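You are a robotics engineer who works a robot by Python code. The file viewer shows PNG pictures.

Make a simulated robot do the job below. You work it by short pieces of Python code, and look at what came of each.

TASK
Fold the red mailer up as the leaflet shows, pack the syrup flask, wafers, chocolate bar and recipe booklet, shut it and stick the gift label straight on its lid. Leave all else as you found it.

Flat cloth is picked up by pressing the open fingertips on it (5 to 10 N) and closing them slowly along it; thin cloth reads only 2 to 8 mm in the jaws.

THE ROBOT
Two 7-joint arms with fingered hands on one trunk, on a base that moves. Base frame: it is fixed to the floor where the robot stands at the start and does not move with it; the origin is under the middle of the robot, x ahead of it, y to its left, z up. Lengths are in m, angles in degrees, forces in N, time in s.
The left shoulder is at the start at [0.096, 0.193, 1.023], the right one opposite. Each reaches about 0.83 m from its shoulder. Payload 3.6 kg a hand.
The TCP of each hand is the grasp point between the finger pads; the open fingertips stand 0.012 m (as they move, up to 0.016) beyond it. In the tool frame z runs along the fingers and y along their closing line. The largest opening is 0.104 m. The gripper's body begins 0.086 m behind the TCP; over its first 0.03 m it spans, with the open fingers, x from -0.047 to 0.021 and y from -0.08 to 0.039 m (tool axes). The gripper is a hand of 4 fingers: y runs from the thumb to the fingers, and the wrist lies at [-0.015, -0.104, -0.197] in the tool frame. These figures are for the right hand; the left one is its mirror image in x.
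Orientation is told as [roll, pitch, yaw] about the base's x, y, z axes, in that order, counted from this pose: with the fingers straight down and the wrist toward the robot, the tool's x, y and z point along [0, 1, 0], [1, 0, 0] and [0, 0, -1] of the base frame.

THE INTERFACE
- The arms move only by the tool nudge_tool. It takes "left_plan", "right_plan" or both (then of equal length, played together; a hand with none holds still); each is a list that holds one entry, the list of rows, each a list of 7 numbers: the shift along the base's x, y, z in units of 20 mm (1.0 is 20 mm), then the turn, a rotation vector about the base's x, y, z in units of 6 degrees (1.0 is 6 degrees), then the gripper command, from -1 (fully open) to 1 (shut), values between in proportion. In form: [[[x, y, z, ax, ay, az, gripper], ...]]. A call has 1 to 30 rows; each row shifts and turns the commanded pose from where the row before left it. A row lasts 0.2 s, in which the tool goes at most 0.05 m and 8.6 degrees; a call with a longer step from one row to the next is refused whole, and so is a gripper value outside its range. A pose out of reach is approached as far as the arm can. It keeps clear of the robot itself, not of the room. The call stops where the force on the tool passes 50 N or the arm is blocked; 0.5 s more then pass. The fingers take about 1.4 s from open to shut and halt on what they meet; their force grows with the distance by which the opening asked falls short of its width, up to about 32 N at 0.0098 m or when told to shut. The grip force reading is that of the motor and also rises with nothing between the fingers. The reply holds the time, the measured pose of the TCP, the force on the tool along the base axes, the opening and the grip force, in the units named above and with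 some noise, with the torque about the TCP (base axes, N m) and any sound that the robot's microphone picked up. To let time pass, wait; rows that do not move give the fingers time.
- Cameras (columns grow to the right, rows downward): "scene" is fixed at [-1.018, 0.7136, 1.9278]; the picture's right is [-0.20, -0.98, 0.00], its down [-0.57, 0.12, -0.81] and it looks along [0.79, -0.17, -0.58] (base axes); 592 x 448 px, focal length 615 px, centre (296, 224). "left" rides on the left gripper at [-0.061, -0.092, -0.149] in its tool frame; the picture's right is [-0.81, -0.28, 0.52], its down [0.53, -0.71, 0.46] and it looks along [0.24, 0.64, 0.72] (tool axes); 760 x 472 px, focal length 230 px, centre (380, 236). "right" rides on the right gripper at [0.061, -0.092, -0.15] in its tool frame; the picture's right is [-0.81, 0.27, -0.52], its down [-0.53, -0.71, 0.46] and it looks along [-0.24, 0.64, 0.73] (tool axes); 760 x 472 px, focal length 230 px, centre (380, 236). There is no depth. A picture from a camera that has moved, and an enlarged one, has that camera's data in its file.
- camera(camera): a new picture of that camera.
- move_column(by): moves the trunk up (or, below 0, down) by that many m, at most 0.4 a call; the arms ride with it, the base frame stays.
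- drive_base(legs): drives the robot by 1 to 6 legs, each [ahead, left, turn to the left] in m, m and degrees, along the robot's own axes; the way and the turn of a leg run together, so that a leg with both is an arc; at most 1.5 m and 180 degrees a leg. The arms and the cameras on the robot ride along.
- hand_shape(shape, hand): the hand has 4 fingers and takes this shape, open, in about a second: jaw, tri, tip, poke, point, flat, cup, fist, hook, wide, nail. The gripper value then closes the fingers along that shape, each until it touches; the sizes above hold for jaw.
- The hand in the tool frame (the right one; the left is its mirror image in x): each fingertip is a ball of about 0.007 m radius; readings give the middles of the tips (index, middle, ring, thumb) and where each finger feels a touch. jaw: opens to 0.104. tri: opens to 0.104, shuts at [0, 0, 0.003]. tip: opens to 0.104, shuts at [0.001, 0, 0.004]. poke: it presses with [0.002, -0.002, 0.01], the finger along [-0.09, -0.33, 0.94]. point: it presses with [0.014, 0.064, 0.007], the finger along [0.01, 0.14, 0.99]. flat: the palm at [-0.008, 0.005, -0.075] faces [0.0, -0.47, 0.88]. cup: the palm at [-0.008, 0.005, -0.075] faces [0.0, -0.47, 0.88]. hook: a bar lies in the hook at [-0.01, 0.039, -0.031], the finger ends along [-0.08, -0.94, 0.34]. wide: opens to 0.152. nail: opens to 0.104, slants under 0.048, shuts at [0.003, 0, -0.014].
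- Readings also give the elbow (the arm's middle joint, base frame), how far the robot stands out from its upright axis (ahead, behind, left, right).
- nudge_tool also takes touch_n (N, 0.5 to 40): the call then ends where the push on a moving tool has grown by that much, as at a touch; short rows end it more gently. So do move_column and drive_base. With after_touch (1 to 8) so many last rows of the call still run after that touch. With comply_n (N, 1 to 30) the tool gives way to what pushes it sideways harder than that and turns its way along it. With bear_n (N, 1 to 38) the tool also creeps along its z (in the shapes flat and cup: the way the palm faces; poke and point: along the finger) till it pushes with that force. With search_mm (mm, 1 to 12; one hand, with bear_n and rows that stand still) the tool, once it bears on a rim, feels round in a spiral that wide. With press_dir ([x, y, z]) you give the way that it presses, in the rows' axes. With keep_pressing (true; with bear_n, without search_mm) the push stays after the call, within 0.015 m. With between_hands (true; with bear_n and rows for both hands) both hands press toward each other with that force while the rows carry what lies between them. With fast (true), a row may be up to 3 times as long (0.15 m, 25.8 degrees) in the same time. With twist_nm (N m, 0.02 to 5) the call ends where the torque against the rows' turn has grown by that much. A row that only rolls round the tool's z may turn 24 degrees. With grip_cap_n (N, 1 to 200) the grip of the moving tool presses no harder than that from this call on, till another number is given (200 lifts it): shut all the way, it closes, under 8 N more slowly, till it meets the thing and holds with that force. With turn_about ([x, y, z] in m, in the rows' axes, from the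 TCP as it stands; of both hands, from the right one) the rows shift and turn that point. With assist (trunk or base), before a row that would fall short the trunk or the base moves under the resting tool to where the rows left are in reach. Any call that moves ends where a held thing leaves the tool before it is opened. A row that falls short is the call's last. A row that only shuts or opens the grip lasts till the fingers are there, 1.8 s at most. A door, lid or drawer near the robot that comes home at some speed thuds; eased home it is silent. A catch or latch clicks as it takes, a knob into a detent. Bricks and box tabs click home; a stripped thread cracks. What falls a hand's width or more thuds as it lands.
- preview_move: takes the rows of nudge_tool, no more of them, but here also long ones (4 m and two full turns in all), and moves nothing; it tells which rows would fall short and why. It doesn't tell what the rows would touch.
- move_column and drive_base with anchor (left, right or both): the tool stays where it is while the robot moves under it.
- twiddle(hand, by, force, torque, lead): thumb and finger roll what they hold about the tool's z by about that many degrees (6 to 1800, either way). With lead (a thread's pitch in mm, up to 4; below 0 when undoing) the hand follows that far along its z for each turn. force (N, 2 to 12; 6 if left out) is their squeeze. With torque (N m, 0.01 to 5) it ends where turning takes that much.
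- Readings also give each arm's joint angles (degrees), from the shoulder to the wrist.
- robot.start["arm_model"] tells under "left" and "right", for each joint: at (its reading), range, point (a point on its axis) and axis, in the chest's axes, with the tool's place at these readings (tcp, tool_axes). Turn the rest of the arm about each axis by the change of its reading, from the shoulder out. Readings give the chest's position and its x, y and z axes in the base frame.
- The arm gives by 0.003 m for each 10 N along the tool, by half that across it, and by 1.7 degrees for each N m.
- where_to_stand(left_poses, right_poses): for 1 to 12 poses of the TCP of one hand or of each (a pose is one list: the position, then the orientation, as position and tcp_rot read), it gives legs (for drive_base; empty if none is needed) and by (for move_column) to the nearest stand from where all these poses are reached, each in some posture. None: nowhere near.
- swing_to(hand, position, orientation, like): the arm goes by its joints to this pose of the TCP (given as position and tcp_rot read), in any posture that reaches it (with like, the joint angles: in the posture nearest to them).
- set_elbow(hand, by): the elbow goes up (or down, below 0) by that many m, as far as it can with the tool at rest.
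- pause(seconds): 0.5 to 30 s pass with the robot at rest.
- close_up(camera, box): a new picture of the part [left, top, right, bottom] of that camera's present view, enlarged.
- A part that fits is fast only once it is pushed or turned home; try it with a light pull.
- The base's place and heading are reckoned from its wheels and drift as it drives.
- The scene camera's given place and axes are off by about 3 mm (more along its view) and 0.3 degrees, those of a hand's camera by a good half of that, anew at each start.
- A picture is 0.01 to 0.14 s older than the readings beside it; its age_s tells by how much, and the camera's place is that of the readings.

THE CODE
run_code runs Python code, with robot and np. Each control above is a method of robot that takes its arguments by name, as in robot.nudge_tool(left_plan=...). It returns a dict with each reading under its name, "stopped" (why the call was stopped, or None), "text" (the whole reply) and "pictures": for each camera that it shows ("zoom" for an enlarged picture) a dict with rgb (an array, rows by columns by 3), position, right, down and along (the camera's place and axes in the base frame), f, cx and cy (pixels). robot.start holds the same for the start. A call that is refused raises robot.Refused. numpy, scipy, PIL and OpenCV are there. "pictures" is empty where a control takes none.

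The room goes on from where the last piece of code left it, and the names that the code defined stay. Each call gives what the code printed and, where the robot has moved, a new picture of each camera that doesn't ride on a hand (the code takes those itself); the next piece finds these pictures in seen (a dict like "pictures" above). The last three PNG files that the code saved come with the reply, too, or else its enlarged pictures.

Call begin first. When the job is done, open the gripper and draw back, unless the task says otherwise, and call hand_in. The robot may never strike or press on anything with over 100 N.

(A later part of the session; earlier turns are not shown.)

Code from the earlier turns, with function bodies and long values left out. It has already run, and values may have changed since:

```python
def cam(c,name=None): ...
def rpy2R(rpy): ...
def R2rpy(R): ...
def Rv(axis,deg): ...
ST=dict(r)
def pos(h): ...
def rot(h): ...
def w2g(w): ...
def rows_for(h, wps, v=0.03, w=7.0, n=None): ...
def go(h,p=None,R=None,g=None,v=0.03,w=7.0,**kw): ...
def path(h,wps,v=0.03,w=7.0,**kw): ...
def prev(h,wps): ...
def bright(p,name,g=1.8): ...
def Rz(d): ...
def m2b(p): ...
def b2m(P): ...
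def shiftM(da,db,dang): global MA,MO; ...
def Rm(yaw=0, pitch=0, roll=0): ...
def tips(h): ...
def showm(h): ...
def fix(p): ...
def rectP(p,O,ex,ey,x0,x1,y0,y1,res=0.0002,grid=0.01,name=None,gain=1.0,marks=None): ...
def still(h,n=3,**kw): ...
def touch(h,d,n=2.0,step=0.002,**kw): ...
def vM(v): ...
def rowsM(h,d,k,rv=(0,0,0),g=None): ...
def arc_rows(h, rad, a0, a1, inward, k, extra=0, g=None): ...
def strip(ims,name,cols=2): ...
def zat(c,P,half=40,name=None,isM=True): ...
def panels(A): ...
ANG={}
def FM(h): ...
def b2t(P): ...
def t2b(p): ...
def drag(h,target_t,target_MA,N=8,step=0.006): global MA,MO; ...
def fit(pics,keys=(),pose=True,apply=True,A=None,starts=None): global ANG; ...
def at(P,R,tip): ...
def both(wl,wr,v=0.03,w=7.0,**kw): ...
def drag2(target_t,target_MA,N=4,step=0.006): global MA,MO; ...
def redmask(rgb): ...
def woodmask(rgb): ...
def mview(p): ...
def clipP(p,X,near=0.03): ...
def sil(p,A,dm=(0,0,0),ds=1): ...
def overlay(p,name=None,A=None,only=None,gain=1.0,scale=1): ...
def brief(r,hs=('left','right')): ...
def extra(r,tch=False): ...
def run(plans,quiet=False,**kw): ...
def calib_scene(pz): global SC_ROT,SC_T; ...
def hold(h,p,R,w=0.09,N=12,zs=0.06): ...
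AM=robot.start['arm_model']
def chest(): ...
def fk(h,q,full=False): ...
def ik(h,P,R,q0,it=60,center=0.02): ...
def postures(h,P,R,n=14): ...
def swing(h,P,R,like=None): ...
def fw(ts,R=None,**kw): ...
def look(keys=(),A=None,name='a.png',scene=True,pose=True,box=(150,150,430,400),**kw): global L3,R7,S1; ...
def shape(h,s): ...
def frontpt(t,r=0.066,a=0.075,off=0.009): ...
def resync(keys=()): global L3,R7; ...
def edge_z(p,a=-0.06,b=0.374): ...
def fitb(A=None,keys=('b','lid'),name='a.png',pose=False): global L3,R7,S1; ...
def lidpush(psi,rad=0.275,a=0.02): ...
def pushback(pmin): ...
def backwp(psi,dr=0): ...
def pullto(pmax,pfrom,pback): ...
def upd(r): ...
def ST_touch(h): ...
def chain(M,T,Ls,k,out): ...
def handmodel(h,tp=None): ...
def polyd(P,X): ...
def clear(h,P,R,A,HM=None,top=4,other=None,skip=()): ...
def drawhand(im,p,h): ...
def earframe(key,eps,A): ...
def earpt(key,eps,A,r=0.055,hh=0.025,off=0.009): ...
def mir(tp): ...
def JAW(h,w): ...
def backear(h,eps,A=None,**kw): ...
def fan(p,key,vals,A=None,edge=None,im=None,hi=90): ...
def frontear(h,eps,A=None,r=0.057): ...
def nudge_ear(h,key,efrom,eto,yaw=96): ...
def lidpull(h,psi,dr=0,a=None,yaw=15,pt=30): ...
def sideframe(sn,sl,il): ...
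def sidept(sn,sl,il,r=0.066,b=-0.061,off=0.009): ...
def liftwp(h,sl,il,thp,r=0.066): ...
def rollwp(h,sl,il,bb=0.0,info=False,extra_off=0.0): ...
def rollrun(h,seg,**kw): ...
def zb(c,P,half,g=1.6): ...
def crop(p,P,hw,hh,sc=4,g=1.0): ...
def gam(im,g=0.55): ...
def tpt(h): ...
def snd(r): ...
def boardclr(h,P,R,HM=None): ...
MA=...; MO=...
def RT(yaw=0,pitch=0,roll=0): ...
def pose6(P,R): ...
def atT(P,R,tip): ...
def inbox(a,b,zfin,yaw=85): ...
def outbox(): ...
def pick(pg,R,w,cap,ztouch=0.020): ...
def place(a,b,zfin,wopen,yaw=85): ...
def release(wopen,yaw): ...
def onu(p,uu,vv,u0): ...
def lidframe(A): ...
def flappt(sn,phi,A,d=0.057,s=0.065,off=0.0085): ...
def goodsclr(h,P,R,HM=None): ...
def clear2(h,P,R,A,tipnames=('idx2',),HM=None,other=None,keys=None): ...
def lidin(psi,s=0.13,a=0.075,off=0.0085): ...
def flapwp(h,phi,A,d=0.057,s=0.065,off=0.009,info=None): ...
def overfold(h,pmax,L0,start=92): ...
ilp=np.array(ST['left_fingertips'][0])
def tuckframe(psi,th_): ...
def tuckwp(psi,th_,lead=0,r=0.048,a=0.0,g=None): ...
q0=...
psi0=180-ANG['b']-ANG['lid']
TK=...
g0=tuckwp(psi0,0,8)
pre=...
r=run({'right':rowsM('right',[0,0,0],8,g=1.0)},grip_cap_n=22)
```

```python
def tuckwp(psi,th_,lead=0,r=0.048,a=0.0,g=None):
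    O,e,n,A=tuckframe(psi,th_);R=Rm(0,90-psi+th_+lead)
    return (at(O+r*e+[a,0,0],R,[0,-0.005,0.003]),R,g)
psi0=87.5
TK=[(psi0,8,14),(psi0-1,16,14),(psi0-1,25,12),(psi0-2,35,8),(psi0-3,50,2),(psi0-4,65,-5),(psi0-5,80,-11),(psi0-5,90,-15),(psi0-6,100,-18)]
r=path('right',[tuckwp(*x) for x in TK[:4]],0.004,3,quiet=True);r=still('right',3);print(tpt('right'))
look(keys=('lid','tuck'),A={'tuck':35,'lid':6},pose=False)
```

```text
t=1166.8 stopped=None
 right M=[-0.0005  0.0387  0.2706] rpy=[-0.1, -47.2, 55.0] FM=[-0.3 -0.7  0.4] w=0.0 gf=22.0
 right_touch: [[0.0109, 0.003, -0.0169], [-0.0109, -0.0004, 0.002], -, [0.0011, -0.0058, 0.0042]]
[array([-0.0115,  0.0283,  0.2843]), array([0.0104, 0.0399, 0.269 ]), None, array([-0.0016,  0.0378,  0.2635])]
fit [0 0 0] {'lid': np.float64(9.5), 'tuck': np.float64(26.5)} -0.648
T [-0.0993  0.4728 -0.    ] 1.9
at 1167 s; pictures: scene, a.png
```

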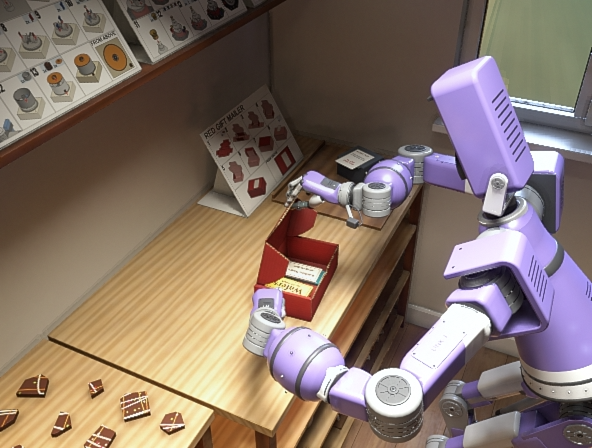

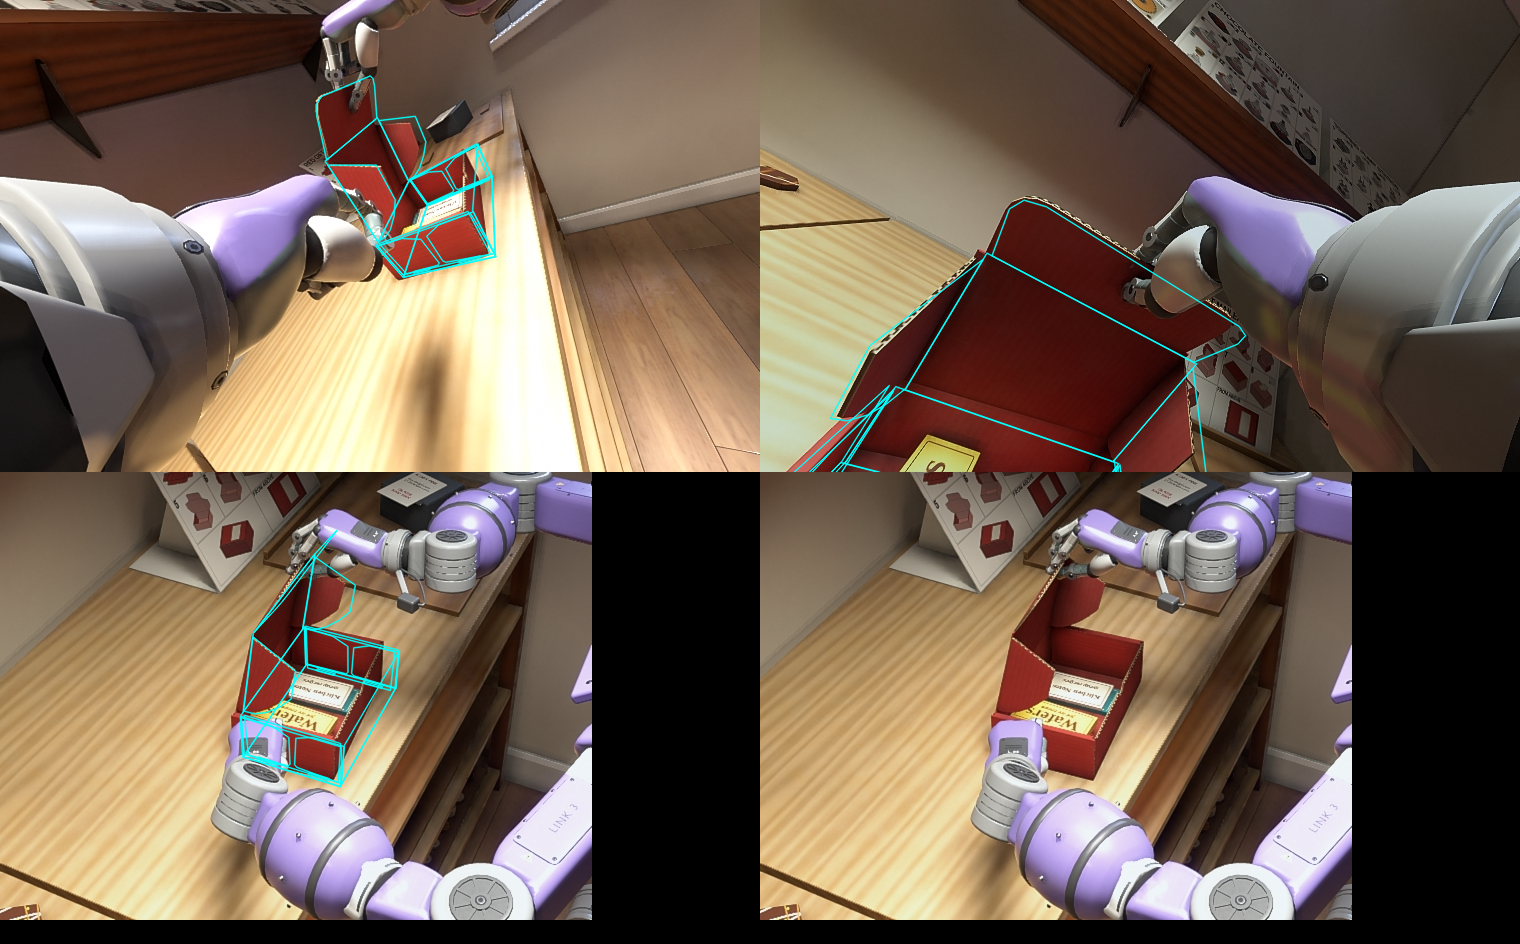

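```python
shiftM(0,0.024,0)
look(keys=('b','lid','tuck'),A={'tuck':20,'lid':18})
look(keys=('b','lid','tuck'))
print(b2m(pos('right')),ST['right_wrist_torque'] if 'right_wrist_torque' in ST else [k for k in ST])
```

```text
fit [ 0.003  -0.0028  5.2934] {'b': np.float64(89.7), 'lid': np.float64(14.6), 'tuck': np.float64(15.3)} -0.764
T [-0.0971  0.4941 -0.    ] 7.2
fit [-0.    -0.    -0.001] {'b': np.float64(89.7), 'lid': np.float64(14.5), 'tuck': np.float64(15.3)} -0.766
T [-0.0971  0.4941 -0.    ] 7.2
[-0.0019  0.0177  0.2706] ['stopped', 'text', 'time', 'left_position', 'left_tcp_rot', 'left_wrist_force', 'left_torque', 'left_grip_width', 'left_gripper_force', 'left_shape', 'left_fingertips', 'left_joint angles', 'left_elbow', 'right_position', 'right_tcp_rot', 'right_wrist_force', 'right_torque', 'right_grip_width', 'right_gripper_force', 'right_shape', 'right_fingertips', 'right_joint angles', 'right_elbow', 'trunk travel left (down, up)', 'robot x, y, heading', 'stands out', 'chest position', 'chest axes', 'pictures', "right joints allow a turn about the tool's z of", 'left_mean force', 'right_mean force', "left joints allow a turn about the tool's z of", 'left_touch', 'stopped in row 6 (left hand)', 'left_still pressing with', 'stopped in row 12 (right hand)', 'right_touch', 'stopped in row 4 (right hand)', 'right hand out of reach, approached as far as the arm can', 'stopped in row 1 (left hand)', 'right_still pressing with', 'stopped in row 9 (right hand)', 'stopped in row 7 (right hand)', 'heard', 'stopped in row 9 (left hand)', 'stopped in row 13 (right hand)', 'stopped in row 16 (right hand)', 'stopped in row 11 (right hand)', 'stopped in row 8 (left hand)', 'stopped in row 8 (right hand)']
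at 1167 s; pictures: a.png
```

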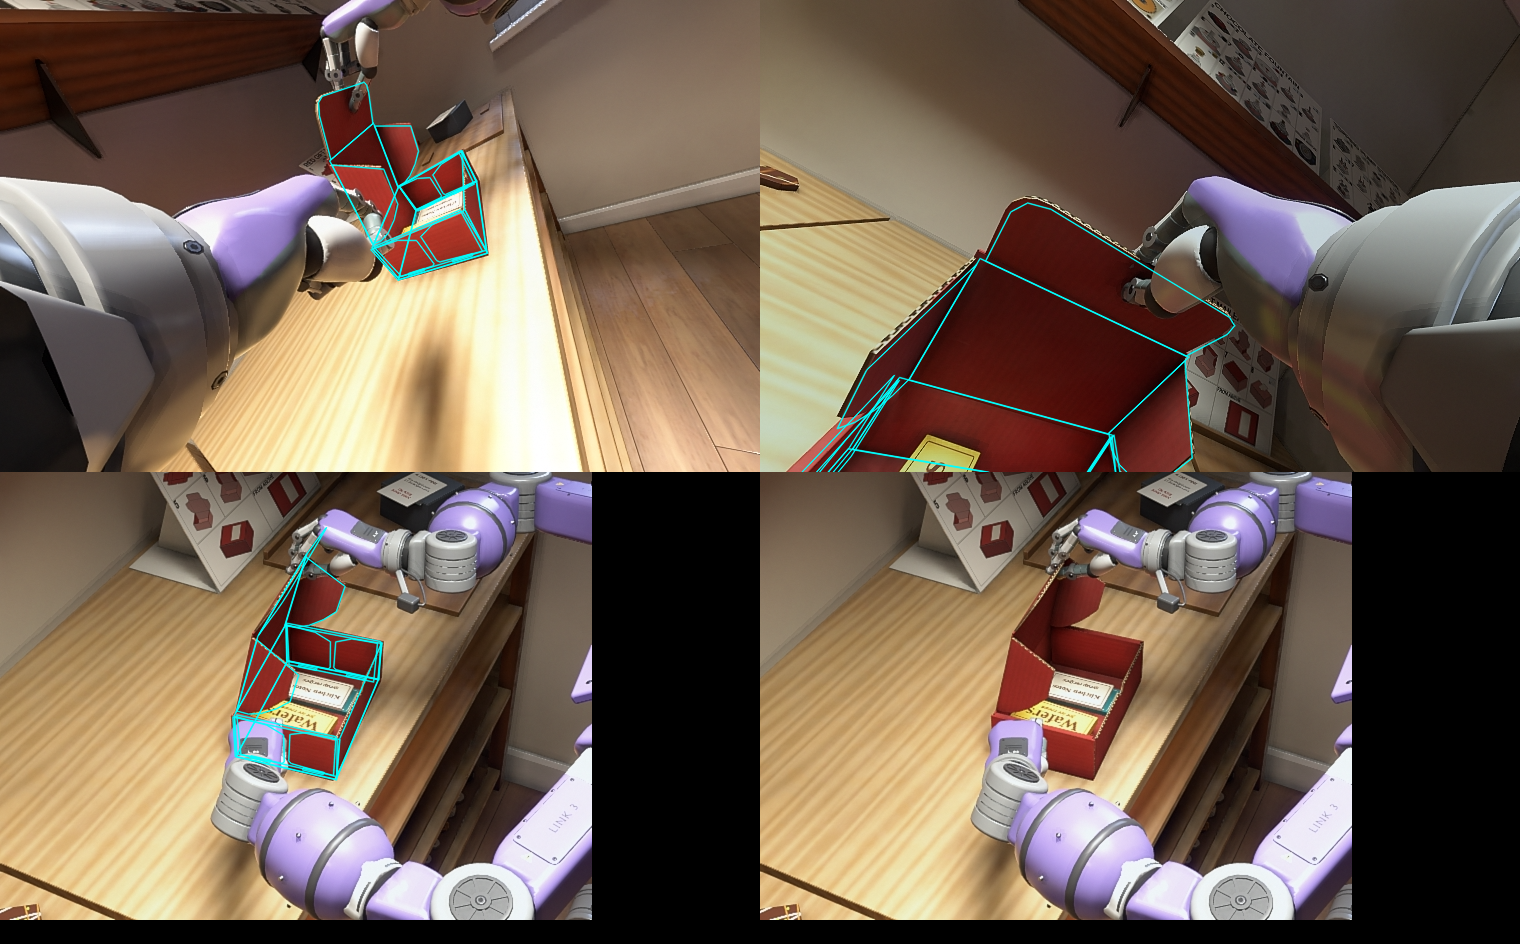

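```python
P,R,_=tuckwp(84,2,6);R=Rz(-4)@R
r=path('right',[(P+vM([0,0,-0.001]),R,None)],0.004,3,quiet=True)
r=run({'right':rowsM('right',[0,0,0],6,g=w2g(0.035))})
run({'right':rowsM('right',[0,-0.008,0.05],4)},quiet=True)
look(keys=('b','lid','tuck'),A={'tuck':2,'lid':7})
def blockwp(off,a=-0.096,z=0.058,R=None):
    R=Rm(-76,25,-8) if R is None else R;t=np.radians(ANG['b'])
    return (at([a,0.0765+z/np.tan(t)+0.0013+0.007+off,z],R,ilp),R,None)
w=blockwp(0);print(clear('left',w[0],w[1],ANG,top=5));postures('left',w[0],w[1],1)
```

```text
t=1171.9 stopped=None
 right M=[-0.0004  0.06    0.2786] rpy=[0.0, -14.2, 56.6] FM=[ 0.3 -0.5  0.5] w=0.034 gf=0.0
fit [ 0.      0.0007 -1.1292] {'b': np.float64(90.2), 'lid': np.float64(4.9), 'tuck': np.float64(4.0)} -0.738
T [-0.0971  0.4948 -0.    ] 6.0
[(-1, 'b', 'idx2'), (-1, 'sl', 'idx1'), (0, 'ebl', 'idx1'), (2, 'il', 'idx1'), (2, 'lid', 'idx1')]
from now [ 92.  22. -38.  28. 107. -80. -84.] 0.0001 26 elbow [-0.32 -0.2   0.21]
at 1173 s; pictures: scene, a.png
```

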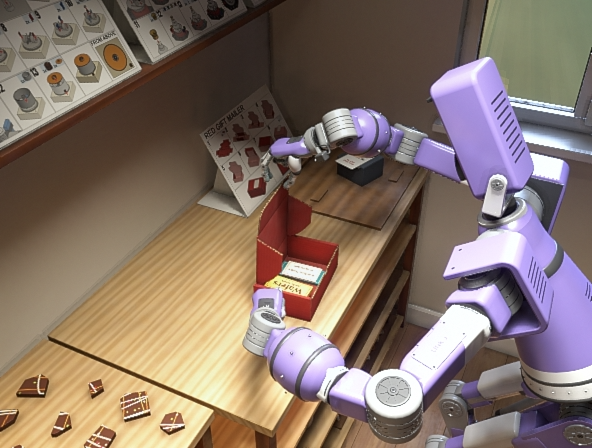

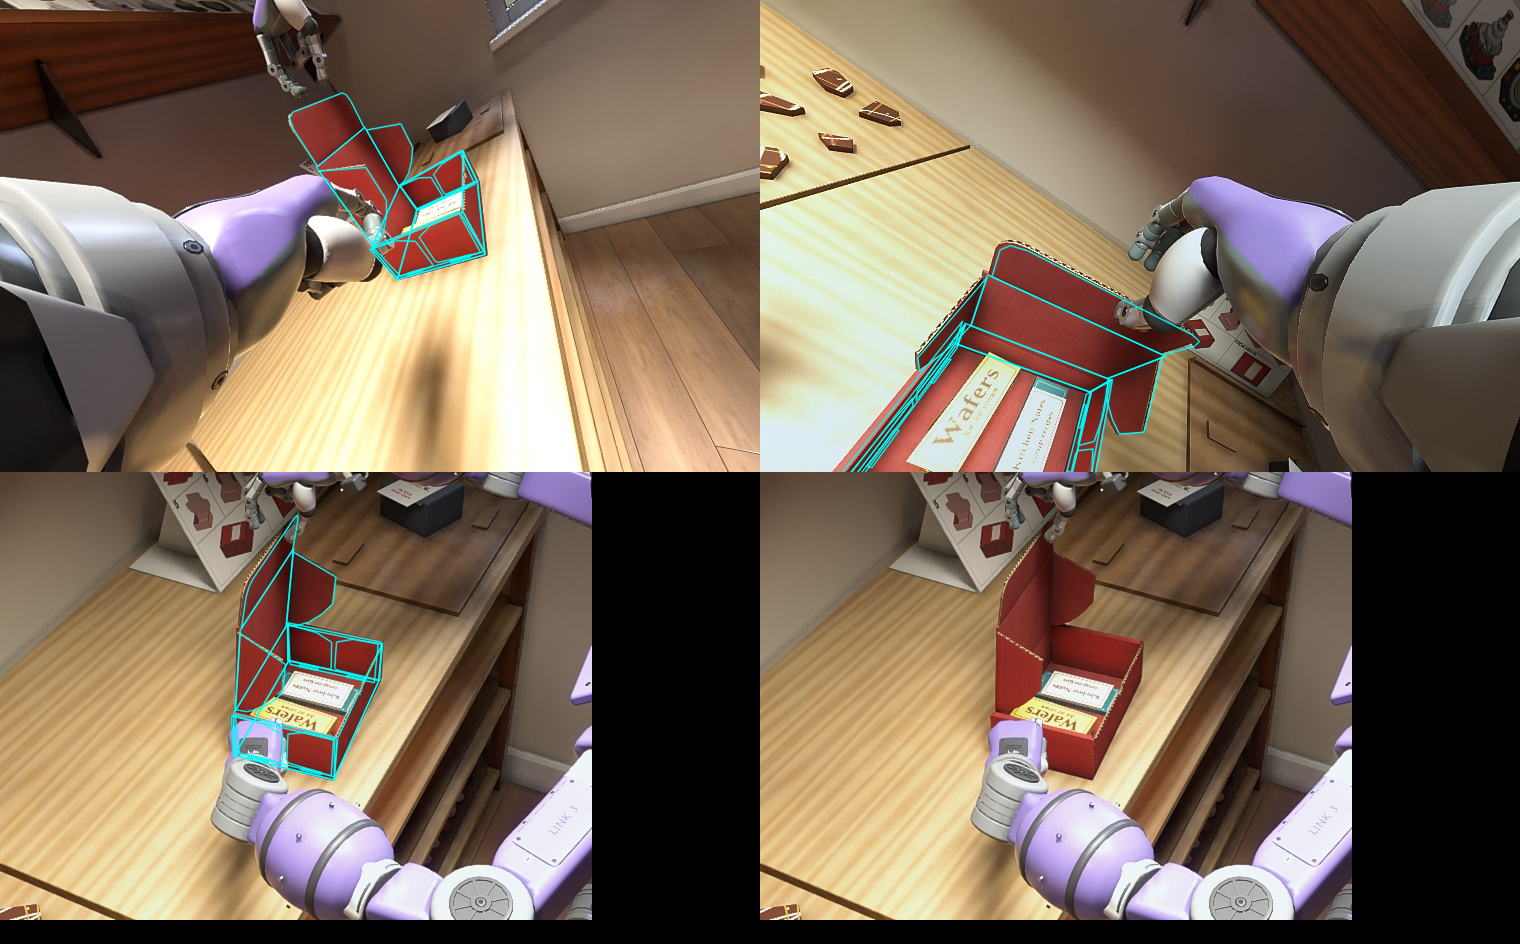

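```python
RB=Rm(-80,25,-9)
wl=[(at([-0.19,0.03,0.12],RB,ilp),RB,None),(at([-0.17,0.10,0.075],RB,ilp),RB,None),blockwp(0.010,R=RB)]
for w in wl: print(clear('left',w[0],w[1],ANG,top=3))
r=prev('left',wl)
path('left',wl,0.015,5,quiet=True)
path('left',[blockwp(-0.008,R=RB)],0.003,quiet=True);r=still('left',3);print(tpt('left'))
shiftM(0,-0.002,2)
look(keys=('b','lid','tuck'));showm('left')
```

```text
[(71, 'dl', 'idx2'), (74, 'sl', 'idx2'), (79, 'il', 'idx2')]
[(48, 'sl', 'idx2'), (53, 'b', 'idx2'), (53, 'ebl', 'idx2')]
[(10, 'b', 'idx2'), (11, 'ebl', 'idx1'), (11, 'sl', 'idx1')]
left hand would fall short: row 4, 5 (row 4: the arm is stretched; short by 0.006 m and 0.0 degrees; the last pose is in reach with the trunk moved by -0.1 m; with assist the robot looks for a place from which the rows are in reach)
left fingertips at the last pose, as now bent (base frame): [[0.184, 0.585, 0.859], [0.116, 0.647, 0.878], [0.118, 0.662, 0.878], [0.146, 0.6, 0.87]]
t=1176.0 stopped=None
 left M=[-0.2388  0.0652  0.0737] rpy=[-9.2, -25.0, -20.7] FM=[ 0.  -0.4  0.5] w=0.0 gf=0.0
 left hand out of reach, approached as far as the arm can: row 9 (row 9: the arm is stretched; short by 0.006 m and 0.0 degrees)
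t=1181.0 stopped=None
 left M=[-0.182   0.0729  0.0436] rpy=[-8.7, -25.0, -20.9] FM=[-0.6  0.6 -0.1] w=0.0958 gf=0.0
 left_touch: [[-0.0173, 0.0679, 0.005], -, -, -] | left hand out of reach, approached as far as the arm can: row 24 (row 24: the arm is stretched; short by 0.004 m and 0.0 degrees)
t=1181.6 stopped=None
 left M=[-0.1822  0.0733  0.0438] rpy=[-8.7, -25.0, -20.9] FM=[-2.1  0.2  0. ] w=0.0958 gf=0.0
 left_touch: [[-0.0187, 0.067, 0.0063], -, -, -]
[array([-0.1176,  0.0648,  0.069 ]), None, None, None]
fit [ 0.0053 -0.0007 -2.2999] {'b': np.float64(89.8), 'lid': np.float64(3.6), 'tuck': np.float64(5.5)} -0.735
T [-0.0916  0.4929 -0.    ] 5.7
left M pos [-0.1879  0.0748  0.0438] tips
 [[-0.131   0.0718  0.0723]
 [-0.2214  0.0886  0.0915]
 [-0.2268  0.1021  0.0916]
 [-0.1699  0.0649  0.0834]]
at 1182 s; pictures: scene, a.png
```

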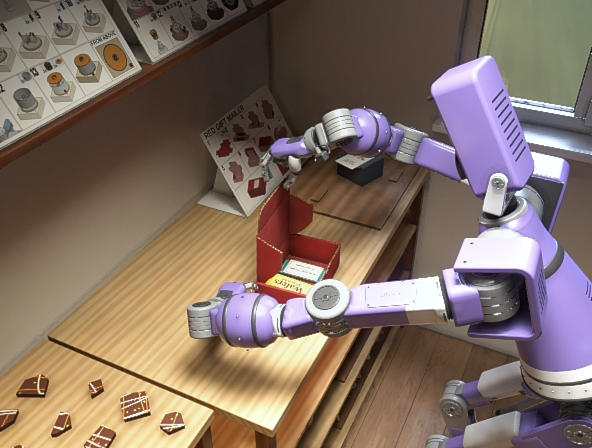

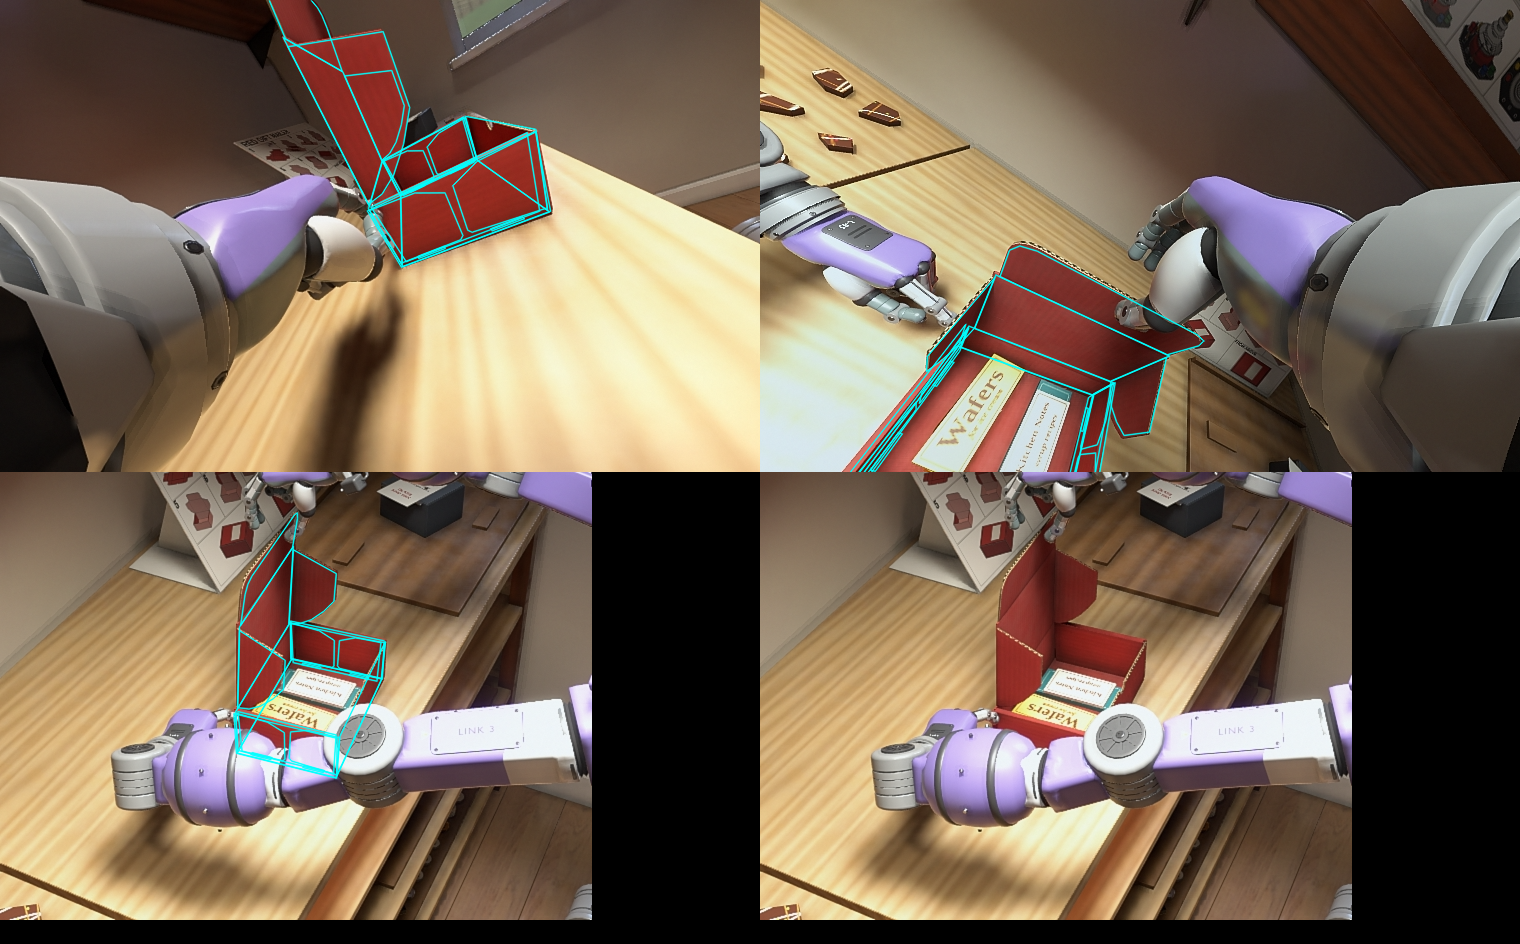

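```python
import inspect
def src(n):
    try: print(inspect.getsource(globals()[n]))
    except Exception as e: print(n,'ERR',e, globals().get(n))
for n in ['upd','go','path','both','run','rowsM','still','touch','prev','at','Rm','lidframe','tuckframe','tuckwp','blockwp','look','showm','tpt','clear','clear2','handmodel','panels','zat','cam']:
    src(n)
print(TK, RB, ANG, MO, MA)
```

```text
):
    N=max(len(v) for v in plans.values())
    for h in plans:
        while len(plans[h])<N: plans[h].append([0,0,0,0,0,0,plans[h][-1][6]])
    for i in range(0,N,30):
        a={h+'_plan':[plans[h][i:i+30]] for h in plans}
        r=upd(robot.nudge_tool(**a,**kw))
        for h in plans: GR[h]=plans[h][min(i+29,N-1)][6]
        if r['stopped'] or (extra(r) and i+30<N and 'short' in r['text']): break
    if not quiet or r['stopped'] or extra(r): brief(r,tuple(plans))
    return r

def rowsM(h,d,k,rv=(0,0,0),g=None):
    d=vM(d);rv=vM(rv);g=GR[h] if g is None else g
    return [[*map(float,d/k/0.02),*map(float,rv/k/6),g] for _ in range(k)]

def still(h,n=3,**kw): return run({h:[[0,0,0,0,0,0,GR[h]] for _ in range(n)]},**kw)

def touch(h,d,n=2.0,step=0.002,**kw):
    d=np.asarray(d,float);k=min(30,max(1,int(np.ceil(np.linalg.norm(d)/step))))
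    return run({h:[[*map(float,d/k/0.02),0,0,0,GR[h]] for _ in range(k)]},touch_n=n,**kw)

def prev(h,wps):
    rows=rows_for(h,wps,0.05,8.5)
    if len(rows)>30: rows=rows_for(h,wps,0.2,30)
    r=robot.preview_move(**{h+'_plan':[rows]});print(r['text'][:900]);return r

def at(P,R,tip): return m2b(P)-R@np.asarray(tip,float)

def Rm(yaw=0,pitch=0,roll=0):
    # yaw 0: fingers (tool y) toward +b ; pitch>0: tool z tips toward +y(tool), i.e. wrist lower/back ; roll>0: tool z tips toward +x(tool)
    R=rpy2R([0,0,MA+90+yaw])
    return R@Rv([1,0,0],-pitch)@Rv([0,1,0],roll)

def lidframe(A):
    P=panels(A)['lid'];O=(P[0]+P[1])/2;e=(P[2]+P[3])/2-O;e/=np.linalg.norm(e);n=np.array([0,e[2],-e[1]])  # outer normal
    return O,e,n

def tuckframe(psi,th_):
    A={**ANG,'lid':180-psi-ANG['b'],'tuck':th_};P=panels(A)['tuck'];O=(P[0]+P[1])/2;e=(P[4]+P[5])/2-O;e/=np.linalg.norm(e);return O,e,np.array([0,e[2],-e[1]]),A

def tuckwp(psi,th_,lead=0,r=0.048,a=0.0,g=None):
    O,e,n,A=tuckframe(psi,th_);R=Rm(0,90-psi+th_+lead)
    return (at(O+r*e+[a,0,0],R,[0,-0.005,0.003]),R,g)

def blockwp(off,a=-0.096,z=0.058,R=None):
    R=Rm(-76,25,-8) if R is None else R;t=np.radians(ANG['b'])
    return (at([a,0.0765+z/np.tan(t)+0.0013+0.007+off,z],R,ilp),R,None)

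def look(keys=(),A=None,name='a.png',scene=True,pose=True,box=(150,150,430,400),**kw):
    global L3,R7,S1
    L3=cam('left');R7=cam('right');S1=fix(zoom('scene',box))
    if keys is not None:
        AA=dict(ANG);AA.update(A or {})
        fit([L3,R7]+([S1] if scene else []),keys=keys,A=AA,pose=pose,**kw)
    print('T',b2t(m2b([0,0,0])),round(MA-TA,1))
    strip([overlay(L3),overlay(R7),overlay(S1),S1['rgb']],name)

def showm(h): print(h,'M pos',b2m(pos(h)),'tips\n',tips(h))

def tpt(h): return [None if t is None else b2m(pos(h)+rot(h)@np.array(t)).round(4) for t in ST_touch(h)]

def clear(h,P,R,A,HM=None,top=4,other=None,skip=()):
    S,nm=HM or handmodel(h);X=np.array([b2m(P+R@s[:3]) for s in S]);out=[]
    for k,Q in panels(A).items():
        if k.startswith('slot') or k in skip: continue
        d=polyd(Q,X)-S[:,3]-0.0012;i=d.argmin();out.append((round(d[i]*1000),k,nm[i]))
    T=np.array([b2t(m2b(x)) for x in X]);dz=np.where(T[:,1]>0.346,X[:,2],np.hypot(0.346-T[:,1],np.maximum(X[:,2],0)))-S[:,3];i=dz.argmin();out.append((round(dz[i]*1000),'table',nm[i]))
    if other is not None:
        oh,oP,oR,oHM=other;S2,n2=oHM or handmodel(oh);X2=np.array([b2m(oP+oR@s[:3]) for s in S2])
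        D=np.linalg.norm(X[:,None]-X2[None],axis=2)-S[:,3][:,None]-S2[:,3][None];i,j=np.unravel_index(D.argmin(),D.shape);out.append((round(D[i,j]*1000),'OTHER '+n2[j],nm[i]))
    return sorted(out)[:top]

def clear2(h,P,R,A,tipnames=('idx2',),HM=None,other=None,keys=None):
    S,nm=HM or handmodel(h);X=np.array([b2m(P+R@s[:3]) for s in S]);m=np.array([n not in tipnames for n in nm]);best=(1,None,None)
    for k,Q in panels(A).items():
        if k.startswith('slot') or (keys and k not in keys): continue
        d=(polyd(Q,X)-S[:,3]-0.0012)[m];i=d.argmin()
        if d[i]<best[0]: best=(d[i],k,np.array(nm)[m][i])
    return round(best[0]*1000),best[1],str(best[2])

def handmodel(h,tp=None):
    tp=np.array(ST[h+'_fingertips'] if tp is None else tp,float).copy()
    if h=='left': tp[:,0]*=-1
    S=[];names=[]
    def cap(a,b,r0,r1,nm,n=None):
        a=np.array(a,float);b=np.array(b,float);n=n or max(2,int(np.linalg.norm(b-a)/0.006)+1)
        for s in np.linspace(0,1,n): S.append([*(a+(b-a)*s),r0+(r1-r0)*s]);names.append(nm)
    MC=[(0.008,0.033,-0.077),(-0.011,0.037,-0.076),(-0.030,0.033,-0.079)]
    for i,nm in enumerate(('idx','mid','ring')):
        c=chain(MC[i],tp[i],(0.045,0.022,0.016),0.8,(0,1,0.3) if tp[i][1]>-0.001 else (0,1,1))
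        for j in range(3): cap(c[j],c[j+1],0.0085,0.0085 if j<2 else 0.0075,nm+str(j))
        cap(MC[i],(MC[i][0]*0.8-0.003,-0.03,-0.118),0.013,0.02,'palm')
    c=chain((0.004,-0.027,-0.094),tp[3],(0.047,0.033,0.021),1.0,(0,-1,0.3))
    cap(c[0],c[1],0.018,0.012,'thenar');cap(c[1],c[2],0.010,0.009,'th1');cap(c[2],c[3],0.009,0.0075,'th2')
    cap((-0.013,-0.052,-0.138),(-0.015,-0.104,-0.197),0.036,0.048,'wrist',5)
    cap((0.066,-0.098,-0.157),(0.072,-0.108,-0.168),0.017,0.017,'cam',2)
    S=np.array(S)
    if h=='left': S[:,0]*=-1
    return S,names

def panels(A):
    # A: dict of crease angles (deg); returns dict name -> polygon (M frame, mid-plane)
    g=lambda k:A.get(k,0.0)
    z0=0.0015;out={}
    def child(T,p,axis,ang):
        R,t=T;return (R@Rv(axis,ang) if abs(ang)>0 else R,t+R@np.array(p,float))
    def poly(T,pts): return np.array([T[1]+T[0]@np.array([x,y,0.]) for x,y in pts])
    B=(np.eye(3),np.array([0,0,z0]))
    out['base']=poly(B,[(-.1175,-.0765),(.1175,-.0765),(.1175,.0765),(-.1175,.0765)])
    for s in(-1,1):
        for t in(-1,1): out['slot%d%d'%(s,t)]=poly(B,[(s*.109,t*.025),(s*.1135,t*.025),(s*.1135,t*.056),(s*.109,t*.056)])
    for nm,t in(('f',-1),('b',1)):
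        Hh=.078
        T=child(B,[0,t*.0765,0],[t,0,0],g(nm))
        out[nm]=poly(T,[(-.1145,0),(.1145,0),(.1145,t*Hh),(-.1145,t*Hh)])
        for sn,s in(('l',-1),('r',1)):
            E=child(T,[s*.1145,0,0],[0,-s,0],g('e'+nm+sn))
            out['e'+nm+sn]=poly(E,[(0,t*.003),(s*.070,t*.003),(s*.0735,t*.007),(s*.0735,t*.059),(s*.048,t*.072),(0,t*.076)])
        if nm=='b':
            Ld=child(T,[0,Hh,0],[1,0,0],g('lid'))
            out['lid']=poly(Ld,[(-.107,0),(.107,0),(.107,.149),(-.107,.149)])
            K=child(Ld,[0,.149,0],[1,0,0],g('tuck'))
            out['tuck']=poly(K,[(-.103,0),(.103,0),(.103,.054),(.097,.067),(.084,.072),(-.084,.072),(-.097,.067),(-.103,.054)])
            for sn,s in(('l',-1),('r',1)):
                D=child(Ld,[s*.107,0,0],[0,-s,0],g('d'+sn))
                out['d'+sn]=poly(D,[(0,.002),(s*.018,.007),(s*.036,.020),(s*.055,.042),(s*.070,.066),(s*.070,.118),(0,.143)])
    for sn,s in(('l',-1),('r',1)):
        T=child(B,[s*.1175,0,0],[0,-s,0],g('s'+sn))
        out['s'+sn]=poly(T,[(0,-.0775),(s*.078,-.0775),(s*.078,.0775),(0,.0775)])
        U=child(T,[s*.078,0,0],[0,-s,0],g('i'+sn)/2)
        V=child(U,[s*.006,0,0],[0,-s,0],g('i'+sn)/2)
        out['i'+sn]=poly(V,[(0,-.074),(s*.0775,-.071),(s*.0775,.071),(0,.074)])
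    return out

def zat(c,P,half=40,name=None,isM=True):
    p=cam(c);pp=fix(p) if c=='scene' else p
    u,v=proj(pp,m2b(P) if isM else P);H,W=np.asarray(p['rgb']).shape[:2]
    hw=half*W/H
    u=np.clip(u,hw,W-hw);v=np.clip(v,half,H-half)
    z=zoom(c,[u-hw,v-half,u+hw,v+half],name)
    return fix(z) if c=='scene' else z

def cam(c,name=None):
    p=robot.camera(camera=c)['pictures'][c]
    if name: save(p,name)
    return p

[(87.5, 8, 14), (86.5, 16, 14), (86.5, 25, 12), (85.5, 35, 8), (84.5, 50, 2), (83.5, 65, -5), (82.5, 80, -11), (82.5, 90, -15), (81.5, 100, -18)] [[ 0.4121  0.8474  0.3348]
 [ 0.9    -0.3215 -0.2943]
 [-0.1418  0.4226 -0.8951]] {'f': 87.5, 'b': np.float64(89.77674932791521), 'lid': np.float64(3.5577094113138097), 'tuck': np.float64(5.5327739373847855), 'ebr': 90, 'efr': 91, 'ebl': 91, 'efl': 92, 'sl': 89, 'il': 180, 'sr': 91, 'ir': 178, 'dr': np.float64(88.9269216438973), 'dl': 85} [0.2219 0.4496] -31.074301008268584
at 1182 s; pictures: none, as the robot has not moved
```

```python
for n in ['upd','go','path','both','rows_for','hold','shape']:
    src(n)
look(('b','lid','tuck'))
showm('left');showm('right')
print({k:v for k,v in ST.items() if k not in('pictures','text')})
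```

```text
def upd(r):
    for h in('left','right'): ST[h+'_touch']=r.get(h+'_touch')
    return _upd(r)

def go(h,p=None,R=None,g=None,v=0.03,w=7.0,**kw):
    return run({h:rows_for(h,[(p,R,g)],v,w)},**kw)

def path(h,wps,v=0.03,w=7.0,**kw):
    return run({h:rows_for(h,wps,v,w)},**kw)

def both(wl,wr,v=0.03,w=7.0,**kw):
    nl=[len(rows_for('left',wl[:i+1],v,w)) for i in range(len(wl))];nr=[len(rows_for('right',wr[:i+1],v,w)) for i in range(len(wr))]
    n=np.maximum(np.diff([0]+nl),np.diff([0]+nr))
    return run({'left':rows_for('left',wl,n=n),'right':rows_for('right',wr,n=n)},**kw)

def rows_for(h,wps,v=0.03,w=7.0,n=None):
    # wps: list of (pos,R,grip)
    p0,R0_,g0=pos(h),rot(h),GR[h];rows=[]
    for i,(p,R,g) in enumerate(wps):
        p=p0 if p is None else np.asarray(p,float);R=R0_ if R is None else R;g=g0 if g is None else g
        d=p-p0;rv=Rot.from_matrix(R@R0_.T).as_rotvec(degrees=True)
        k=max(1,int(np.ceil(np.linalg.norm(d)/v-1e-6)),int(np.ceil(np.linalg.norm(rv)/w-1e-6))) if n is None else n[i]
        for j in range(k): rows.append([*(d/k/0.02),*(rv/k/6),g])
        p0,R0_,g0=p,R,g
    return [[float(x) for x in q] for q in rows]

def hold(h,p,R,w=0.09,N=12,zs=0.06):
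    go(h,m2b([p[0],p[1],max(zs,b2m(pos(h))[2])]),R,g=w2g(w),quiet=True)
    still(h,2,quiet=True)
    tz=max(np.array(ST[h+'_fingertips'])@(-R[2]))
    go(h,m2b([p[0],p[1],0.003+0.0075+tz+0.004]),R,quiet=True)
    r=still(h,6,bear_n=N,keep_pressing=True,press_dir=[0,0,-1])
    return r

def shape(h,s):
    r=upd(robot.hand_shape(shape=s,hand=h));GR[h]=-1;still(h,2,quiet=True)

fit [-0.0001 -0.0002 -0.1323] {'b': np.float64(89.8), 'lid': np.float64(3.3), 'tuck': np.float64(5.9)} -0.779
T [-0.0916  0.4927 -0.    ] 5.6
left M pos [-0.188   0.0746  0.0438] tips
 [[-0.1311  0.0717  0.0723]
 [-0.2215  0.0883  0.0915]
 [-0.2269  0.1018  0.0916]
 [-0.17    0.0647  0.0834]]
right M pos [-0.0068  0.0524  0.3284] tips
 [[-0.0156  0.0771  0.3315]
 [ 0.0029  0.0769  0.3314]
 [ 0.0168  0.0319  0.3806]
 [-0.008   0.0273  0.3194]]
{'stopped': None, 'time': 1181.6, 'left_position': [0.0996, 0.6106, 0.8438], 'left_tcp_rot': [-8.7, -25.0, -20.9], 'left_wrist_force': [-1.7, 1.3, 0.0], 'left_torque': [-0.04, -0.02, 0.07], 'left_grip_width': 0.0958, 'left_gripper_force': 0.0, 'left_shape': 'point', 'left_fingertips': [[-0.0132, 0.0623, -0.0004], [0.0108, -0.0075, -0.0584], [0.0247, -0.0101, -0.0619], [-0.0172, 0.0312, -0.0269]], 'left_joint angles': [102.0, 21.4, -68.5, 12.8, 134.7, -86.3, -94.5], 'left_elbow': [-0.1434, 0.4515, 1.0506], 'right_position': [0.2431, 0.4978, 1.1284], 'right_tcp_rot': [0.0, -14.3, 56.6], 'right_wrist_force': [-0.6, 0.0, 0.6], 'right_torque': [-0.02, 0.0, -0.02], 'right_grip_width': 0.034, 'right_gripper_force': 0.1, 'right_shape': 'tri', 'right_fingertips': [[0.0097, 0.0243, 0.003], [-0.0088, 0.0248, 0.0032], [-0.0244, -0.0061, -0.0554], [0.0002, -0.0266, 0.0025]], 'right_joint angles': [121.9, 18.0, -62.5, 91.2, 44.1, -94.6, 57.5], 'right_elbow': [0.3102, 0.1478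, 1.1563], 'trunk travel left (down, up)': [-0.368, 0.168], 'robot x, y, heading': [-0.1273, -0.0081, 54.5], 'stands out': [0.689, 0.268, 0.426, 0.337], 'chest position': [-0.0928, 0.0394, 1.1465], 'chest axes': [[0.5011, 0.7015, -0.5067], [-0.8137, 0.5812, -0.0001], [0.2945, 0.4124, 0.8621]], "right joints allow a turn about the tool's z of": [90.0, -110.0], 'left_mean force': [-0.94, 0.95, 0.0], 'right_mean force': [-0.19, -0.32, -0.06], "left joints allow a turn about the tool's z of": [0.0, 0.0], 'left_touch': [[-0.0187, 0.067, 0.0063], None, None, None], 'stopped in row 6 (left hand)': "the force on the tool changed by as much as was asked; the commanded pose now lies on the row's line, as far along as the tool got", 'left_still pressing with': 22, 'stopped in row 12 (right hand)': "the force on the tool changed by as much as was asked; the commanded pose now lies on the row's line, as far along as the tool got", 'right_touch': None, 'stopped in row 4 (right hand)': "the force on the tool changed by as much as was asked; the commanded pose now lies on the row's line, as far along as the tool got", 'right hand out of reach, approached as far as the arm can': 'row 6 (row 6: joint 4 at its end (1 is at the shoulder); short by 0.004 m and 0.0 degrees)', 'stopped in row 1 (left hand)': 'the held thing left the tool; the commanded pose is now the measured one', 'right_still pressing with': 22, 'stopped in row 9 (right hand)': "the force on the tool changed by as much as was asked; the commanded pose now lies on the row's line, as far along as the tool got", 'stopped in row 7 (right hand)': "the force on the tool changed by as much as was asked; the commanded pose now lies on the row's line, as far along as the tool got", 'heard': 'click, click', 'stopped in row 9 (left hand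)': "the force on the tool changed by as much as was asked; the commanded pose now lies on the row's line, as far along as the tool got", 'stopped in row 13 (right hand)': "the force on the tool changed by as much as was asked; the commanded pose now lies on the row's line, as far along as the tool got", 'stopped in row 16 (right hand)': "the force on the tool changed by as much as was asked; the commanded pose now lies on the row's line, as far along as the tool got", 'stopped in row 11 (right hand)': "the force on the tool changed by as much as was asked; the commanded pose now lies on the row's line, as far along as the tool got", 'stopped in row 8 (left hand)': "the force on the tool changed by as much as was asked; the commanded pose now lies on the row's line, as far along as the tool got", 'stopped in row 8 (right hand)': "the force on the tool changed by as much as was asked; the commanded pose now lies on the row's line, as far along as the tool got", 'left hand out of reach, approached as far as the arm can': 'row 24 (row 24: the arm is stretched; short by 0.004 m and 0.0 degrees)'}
at 1182 s; pictures: a.png
```

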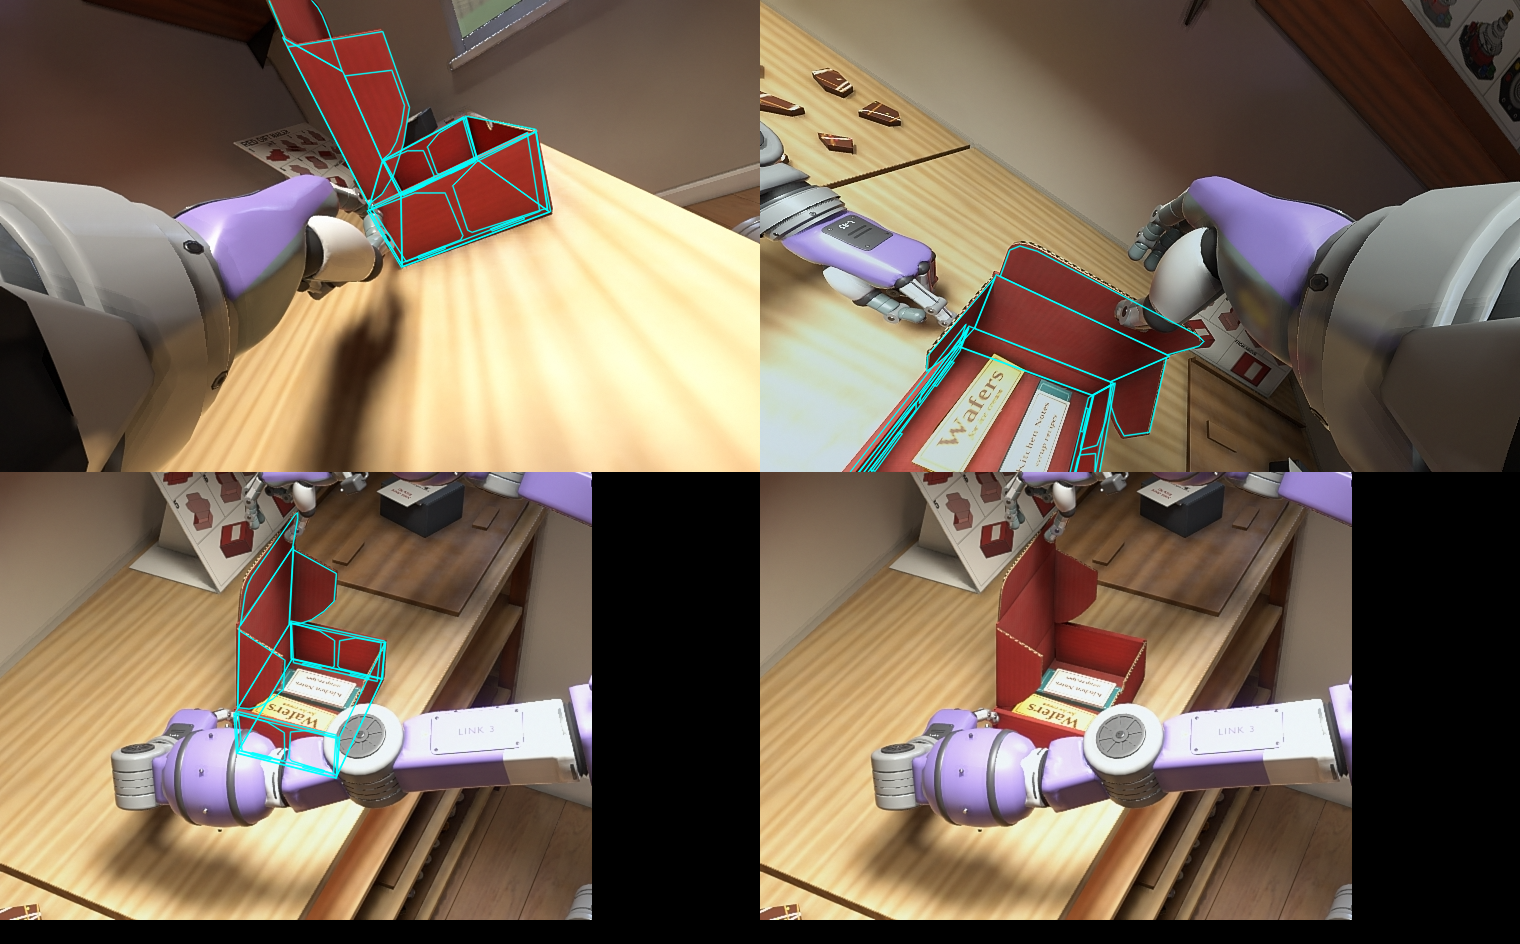

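```python
go('left',pos('left')+vM([-0.035,-0.02,0.01]),quiet=True)
r=upd(robot.drive_base(legs=[[0.03,0.02,-13]],anchor='both'));print(r['stopped'],ST['robot x, y, heading'],ST['left_joint angles'],ST['right_joint angles'])
look(('b','lid','tuck'))
showm('left');showm('right')
wps=[(blockwp(0.025,a=-0.15,R=RB)),(blockwp(0.025,R=RB)),blockwp(0.0,R=RB)]
prev('left',wps)
for w in wps: print(clear('left',w[0],w[1],ANG))
prev('right',[tuckwp(87,6,8,a=-0.06)]+[tuckwp(*k,a=-0.06) for k in TK])
```

```text
None [-0.1217, 0.0283, 41.6] [77.9, 64.9, -56.6, 68.9, 140.9, -67.2, -82.1] [121.8, 5.1, -63.3, 88.3, 44.2, -91.9, 56.2]
fit [ 0.0024  0.0002 -0.5127] {'b': np.float64(90.0), 'lid': np.float64(2.7), 'tuck': np.float64(8.1)} -0.83
T [-0.0893  0.4931 -0.    ] 5.1
left M pos [-0.2233  0.053   0.0536] tips
 [[-0.1652  0.0494  0.082 ]
 [-0.2565  0.0666  0.1014]
 [-0.2621  0.0801  0.1016]
 [-0.2049  0.0433  0.0932]]
right M pos [-0.0076  0.0533  0.3271] tips
 [[-0.0165  0.0779  0.3301]
 [ 0.002   0.0778  0.3301]
 [ 0.0159  0.033   0.3794]
 [-0.0087  0.0282  0.3182]]
every row is in reach
left fingertips at the last pose, as now bent (base frame): [[0.186, 0.57, 0.858], [0.118, 0.631, 0.877], [0.12, 0.647, 0.877], [0.149, 0.584, 0.869]]
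[(37, 'sl', 'idx2'), (40, 'b', 'idx2'), (40, 'ebl', 'idx2'), (44, 'il', 'idx2')]
[(23, 'sl', 'th2'), (24, 'b', 'idx2'), (26, 'ebl', 'idx1'), (26, 'lid', 'idx1')]
[(-1, 'b', 'idx2'), (0, 'sl', 'idx1'), (1, 'ebl', 'idx1'), (3, 'il', 'idx1')]
every row is in reach
right fingertips at the last pose, as now bent (base frame): [[0.17, 0.491, 1.042], [0.185, 0.482, 1.042], [0.168, 0.423, 1.01], [0.177, 0.486, 0.991]]
at 1185 s; pictures: scene, a.png
```

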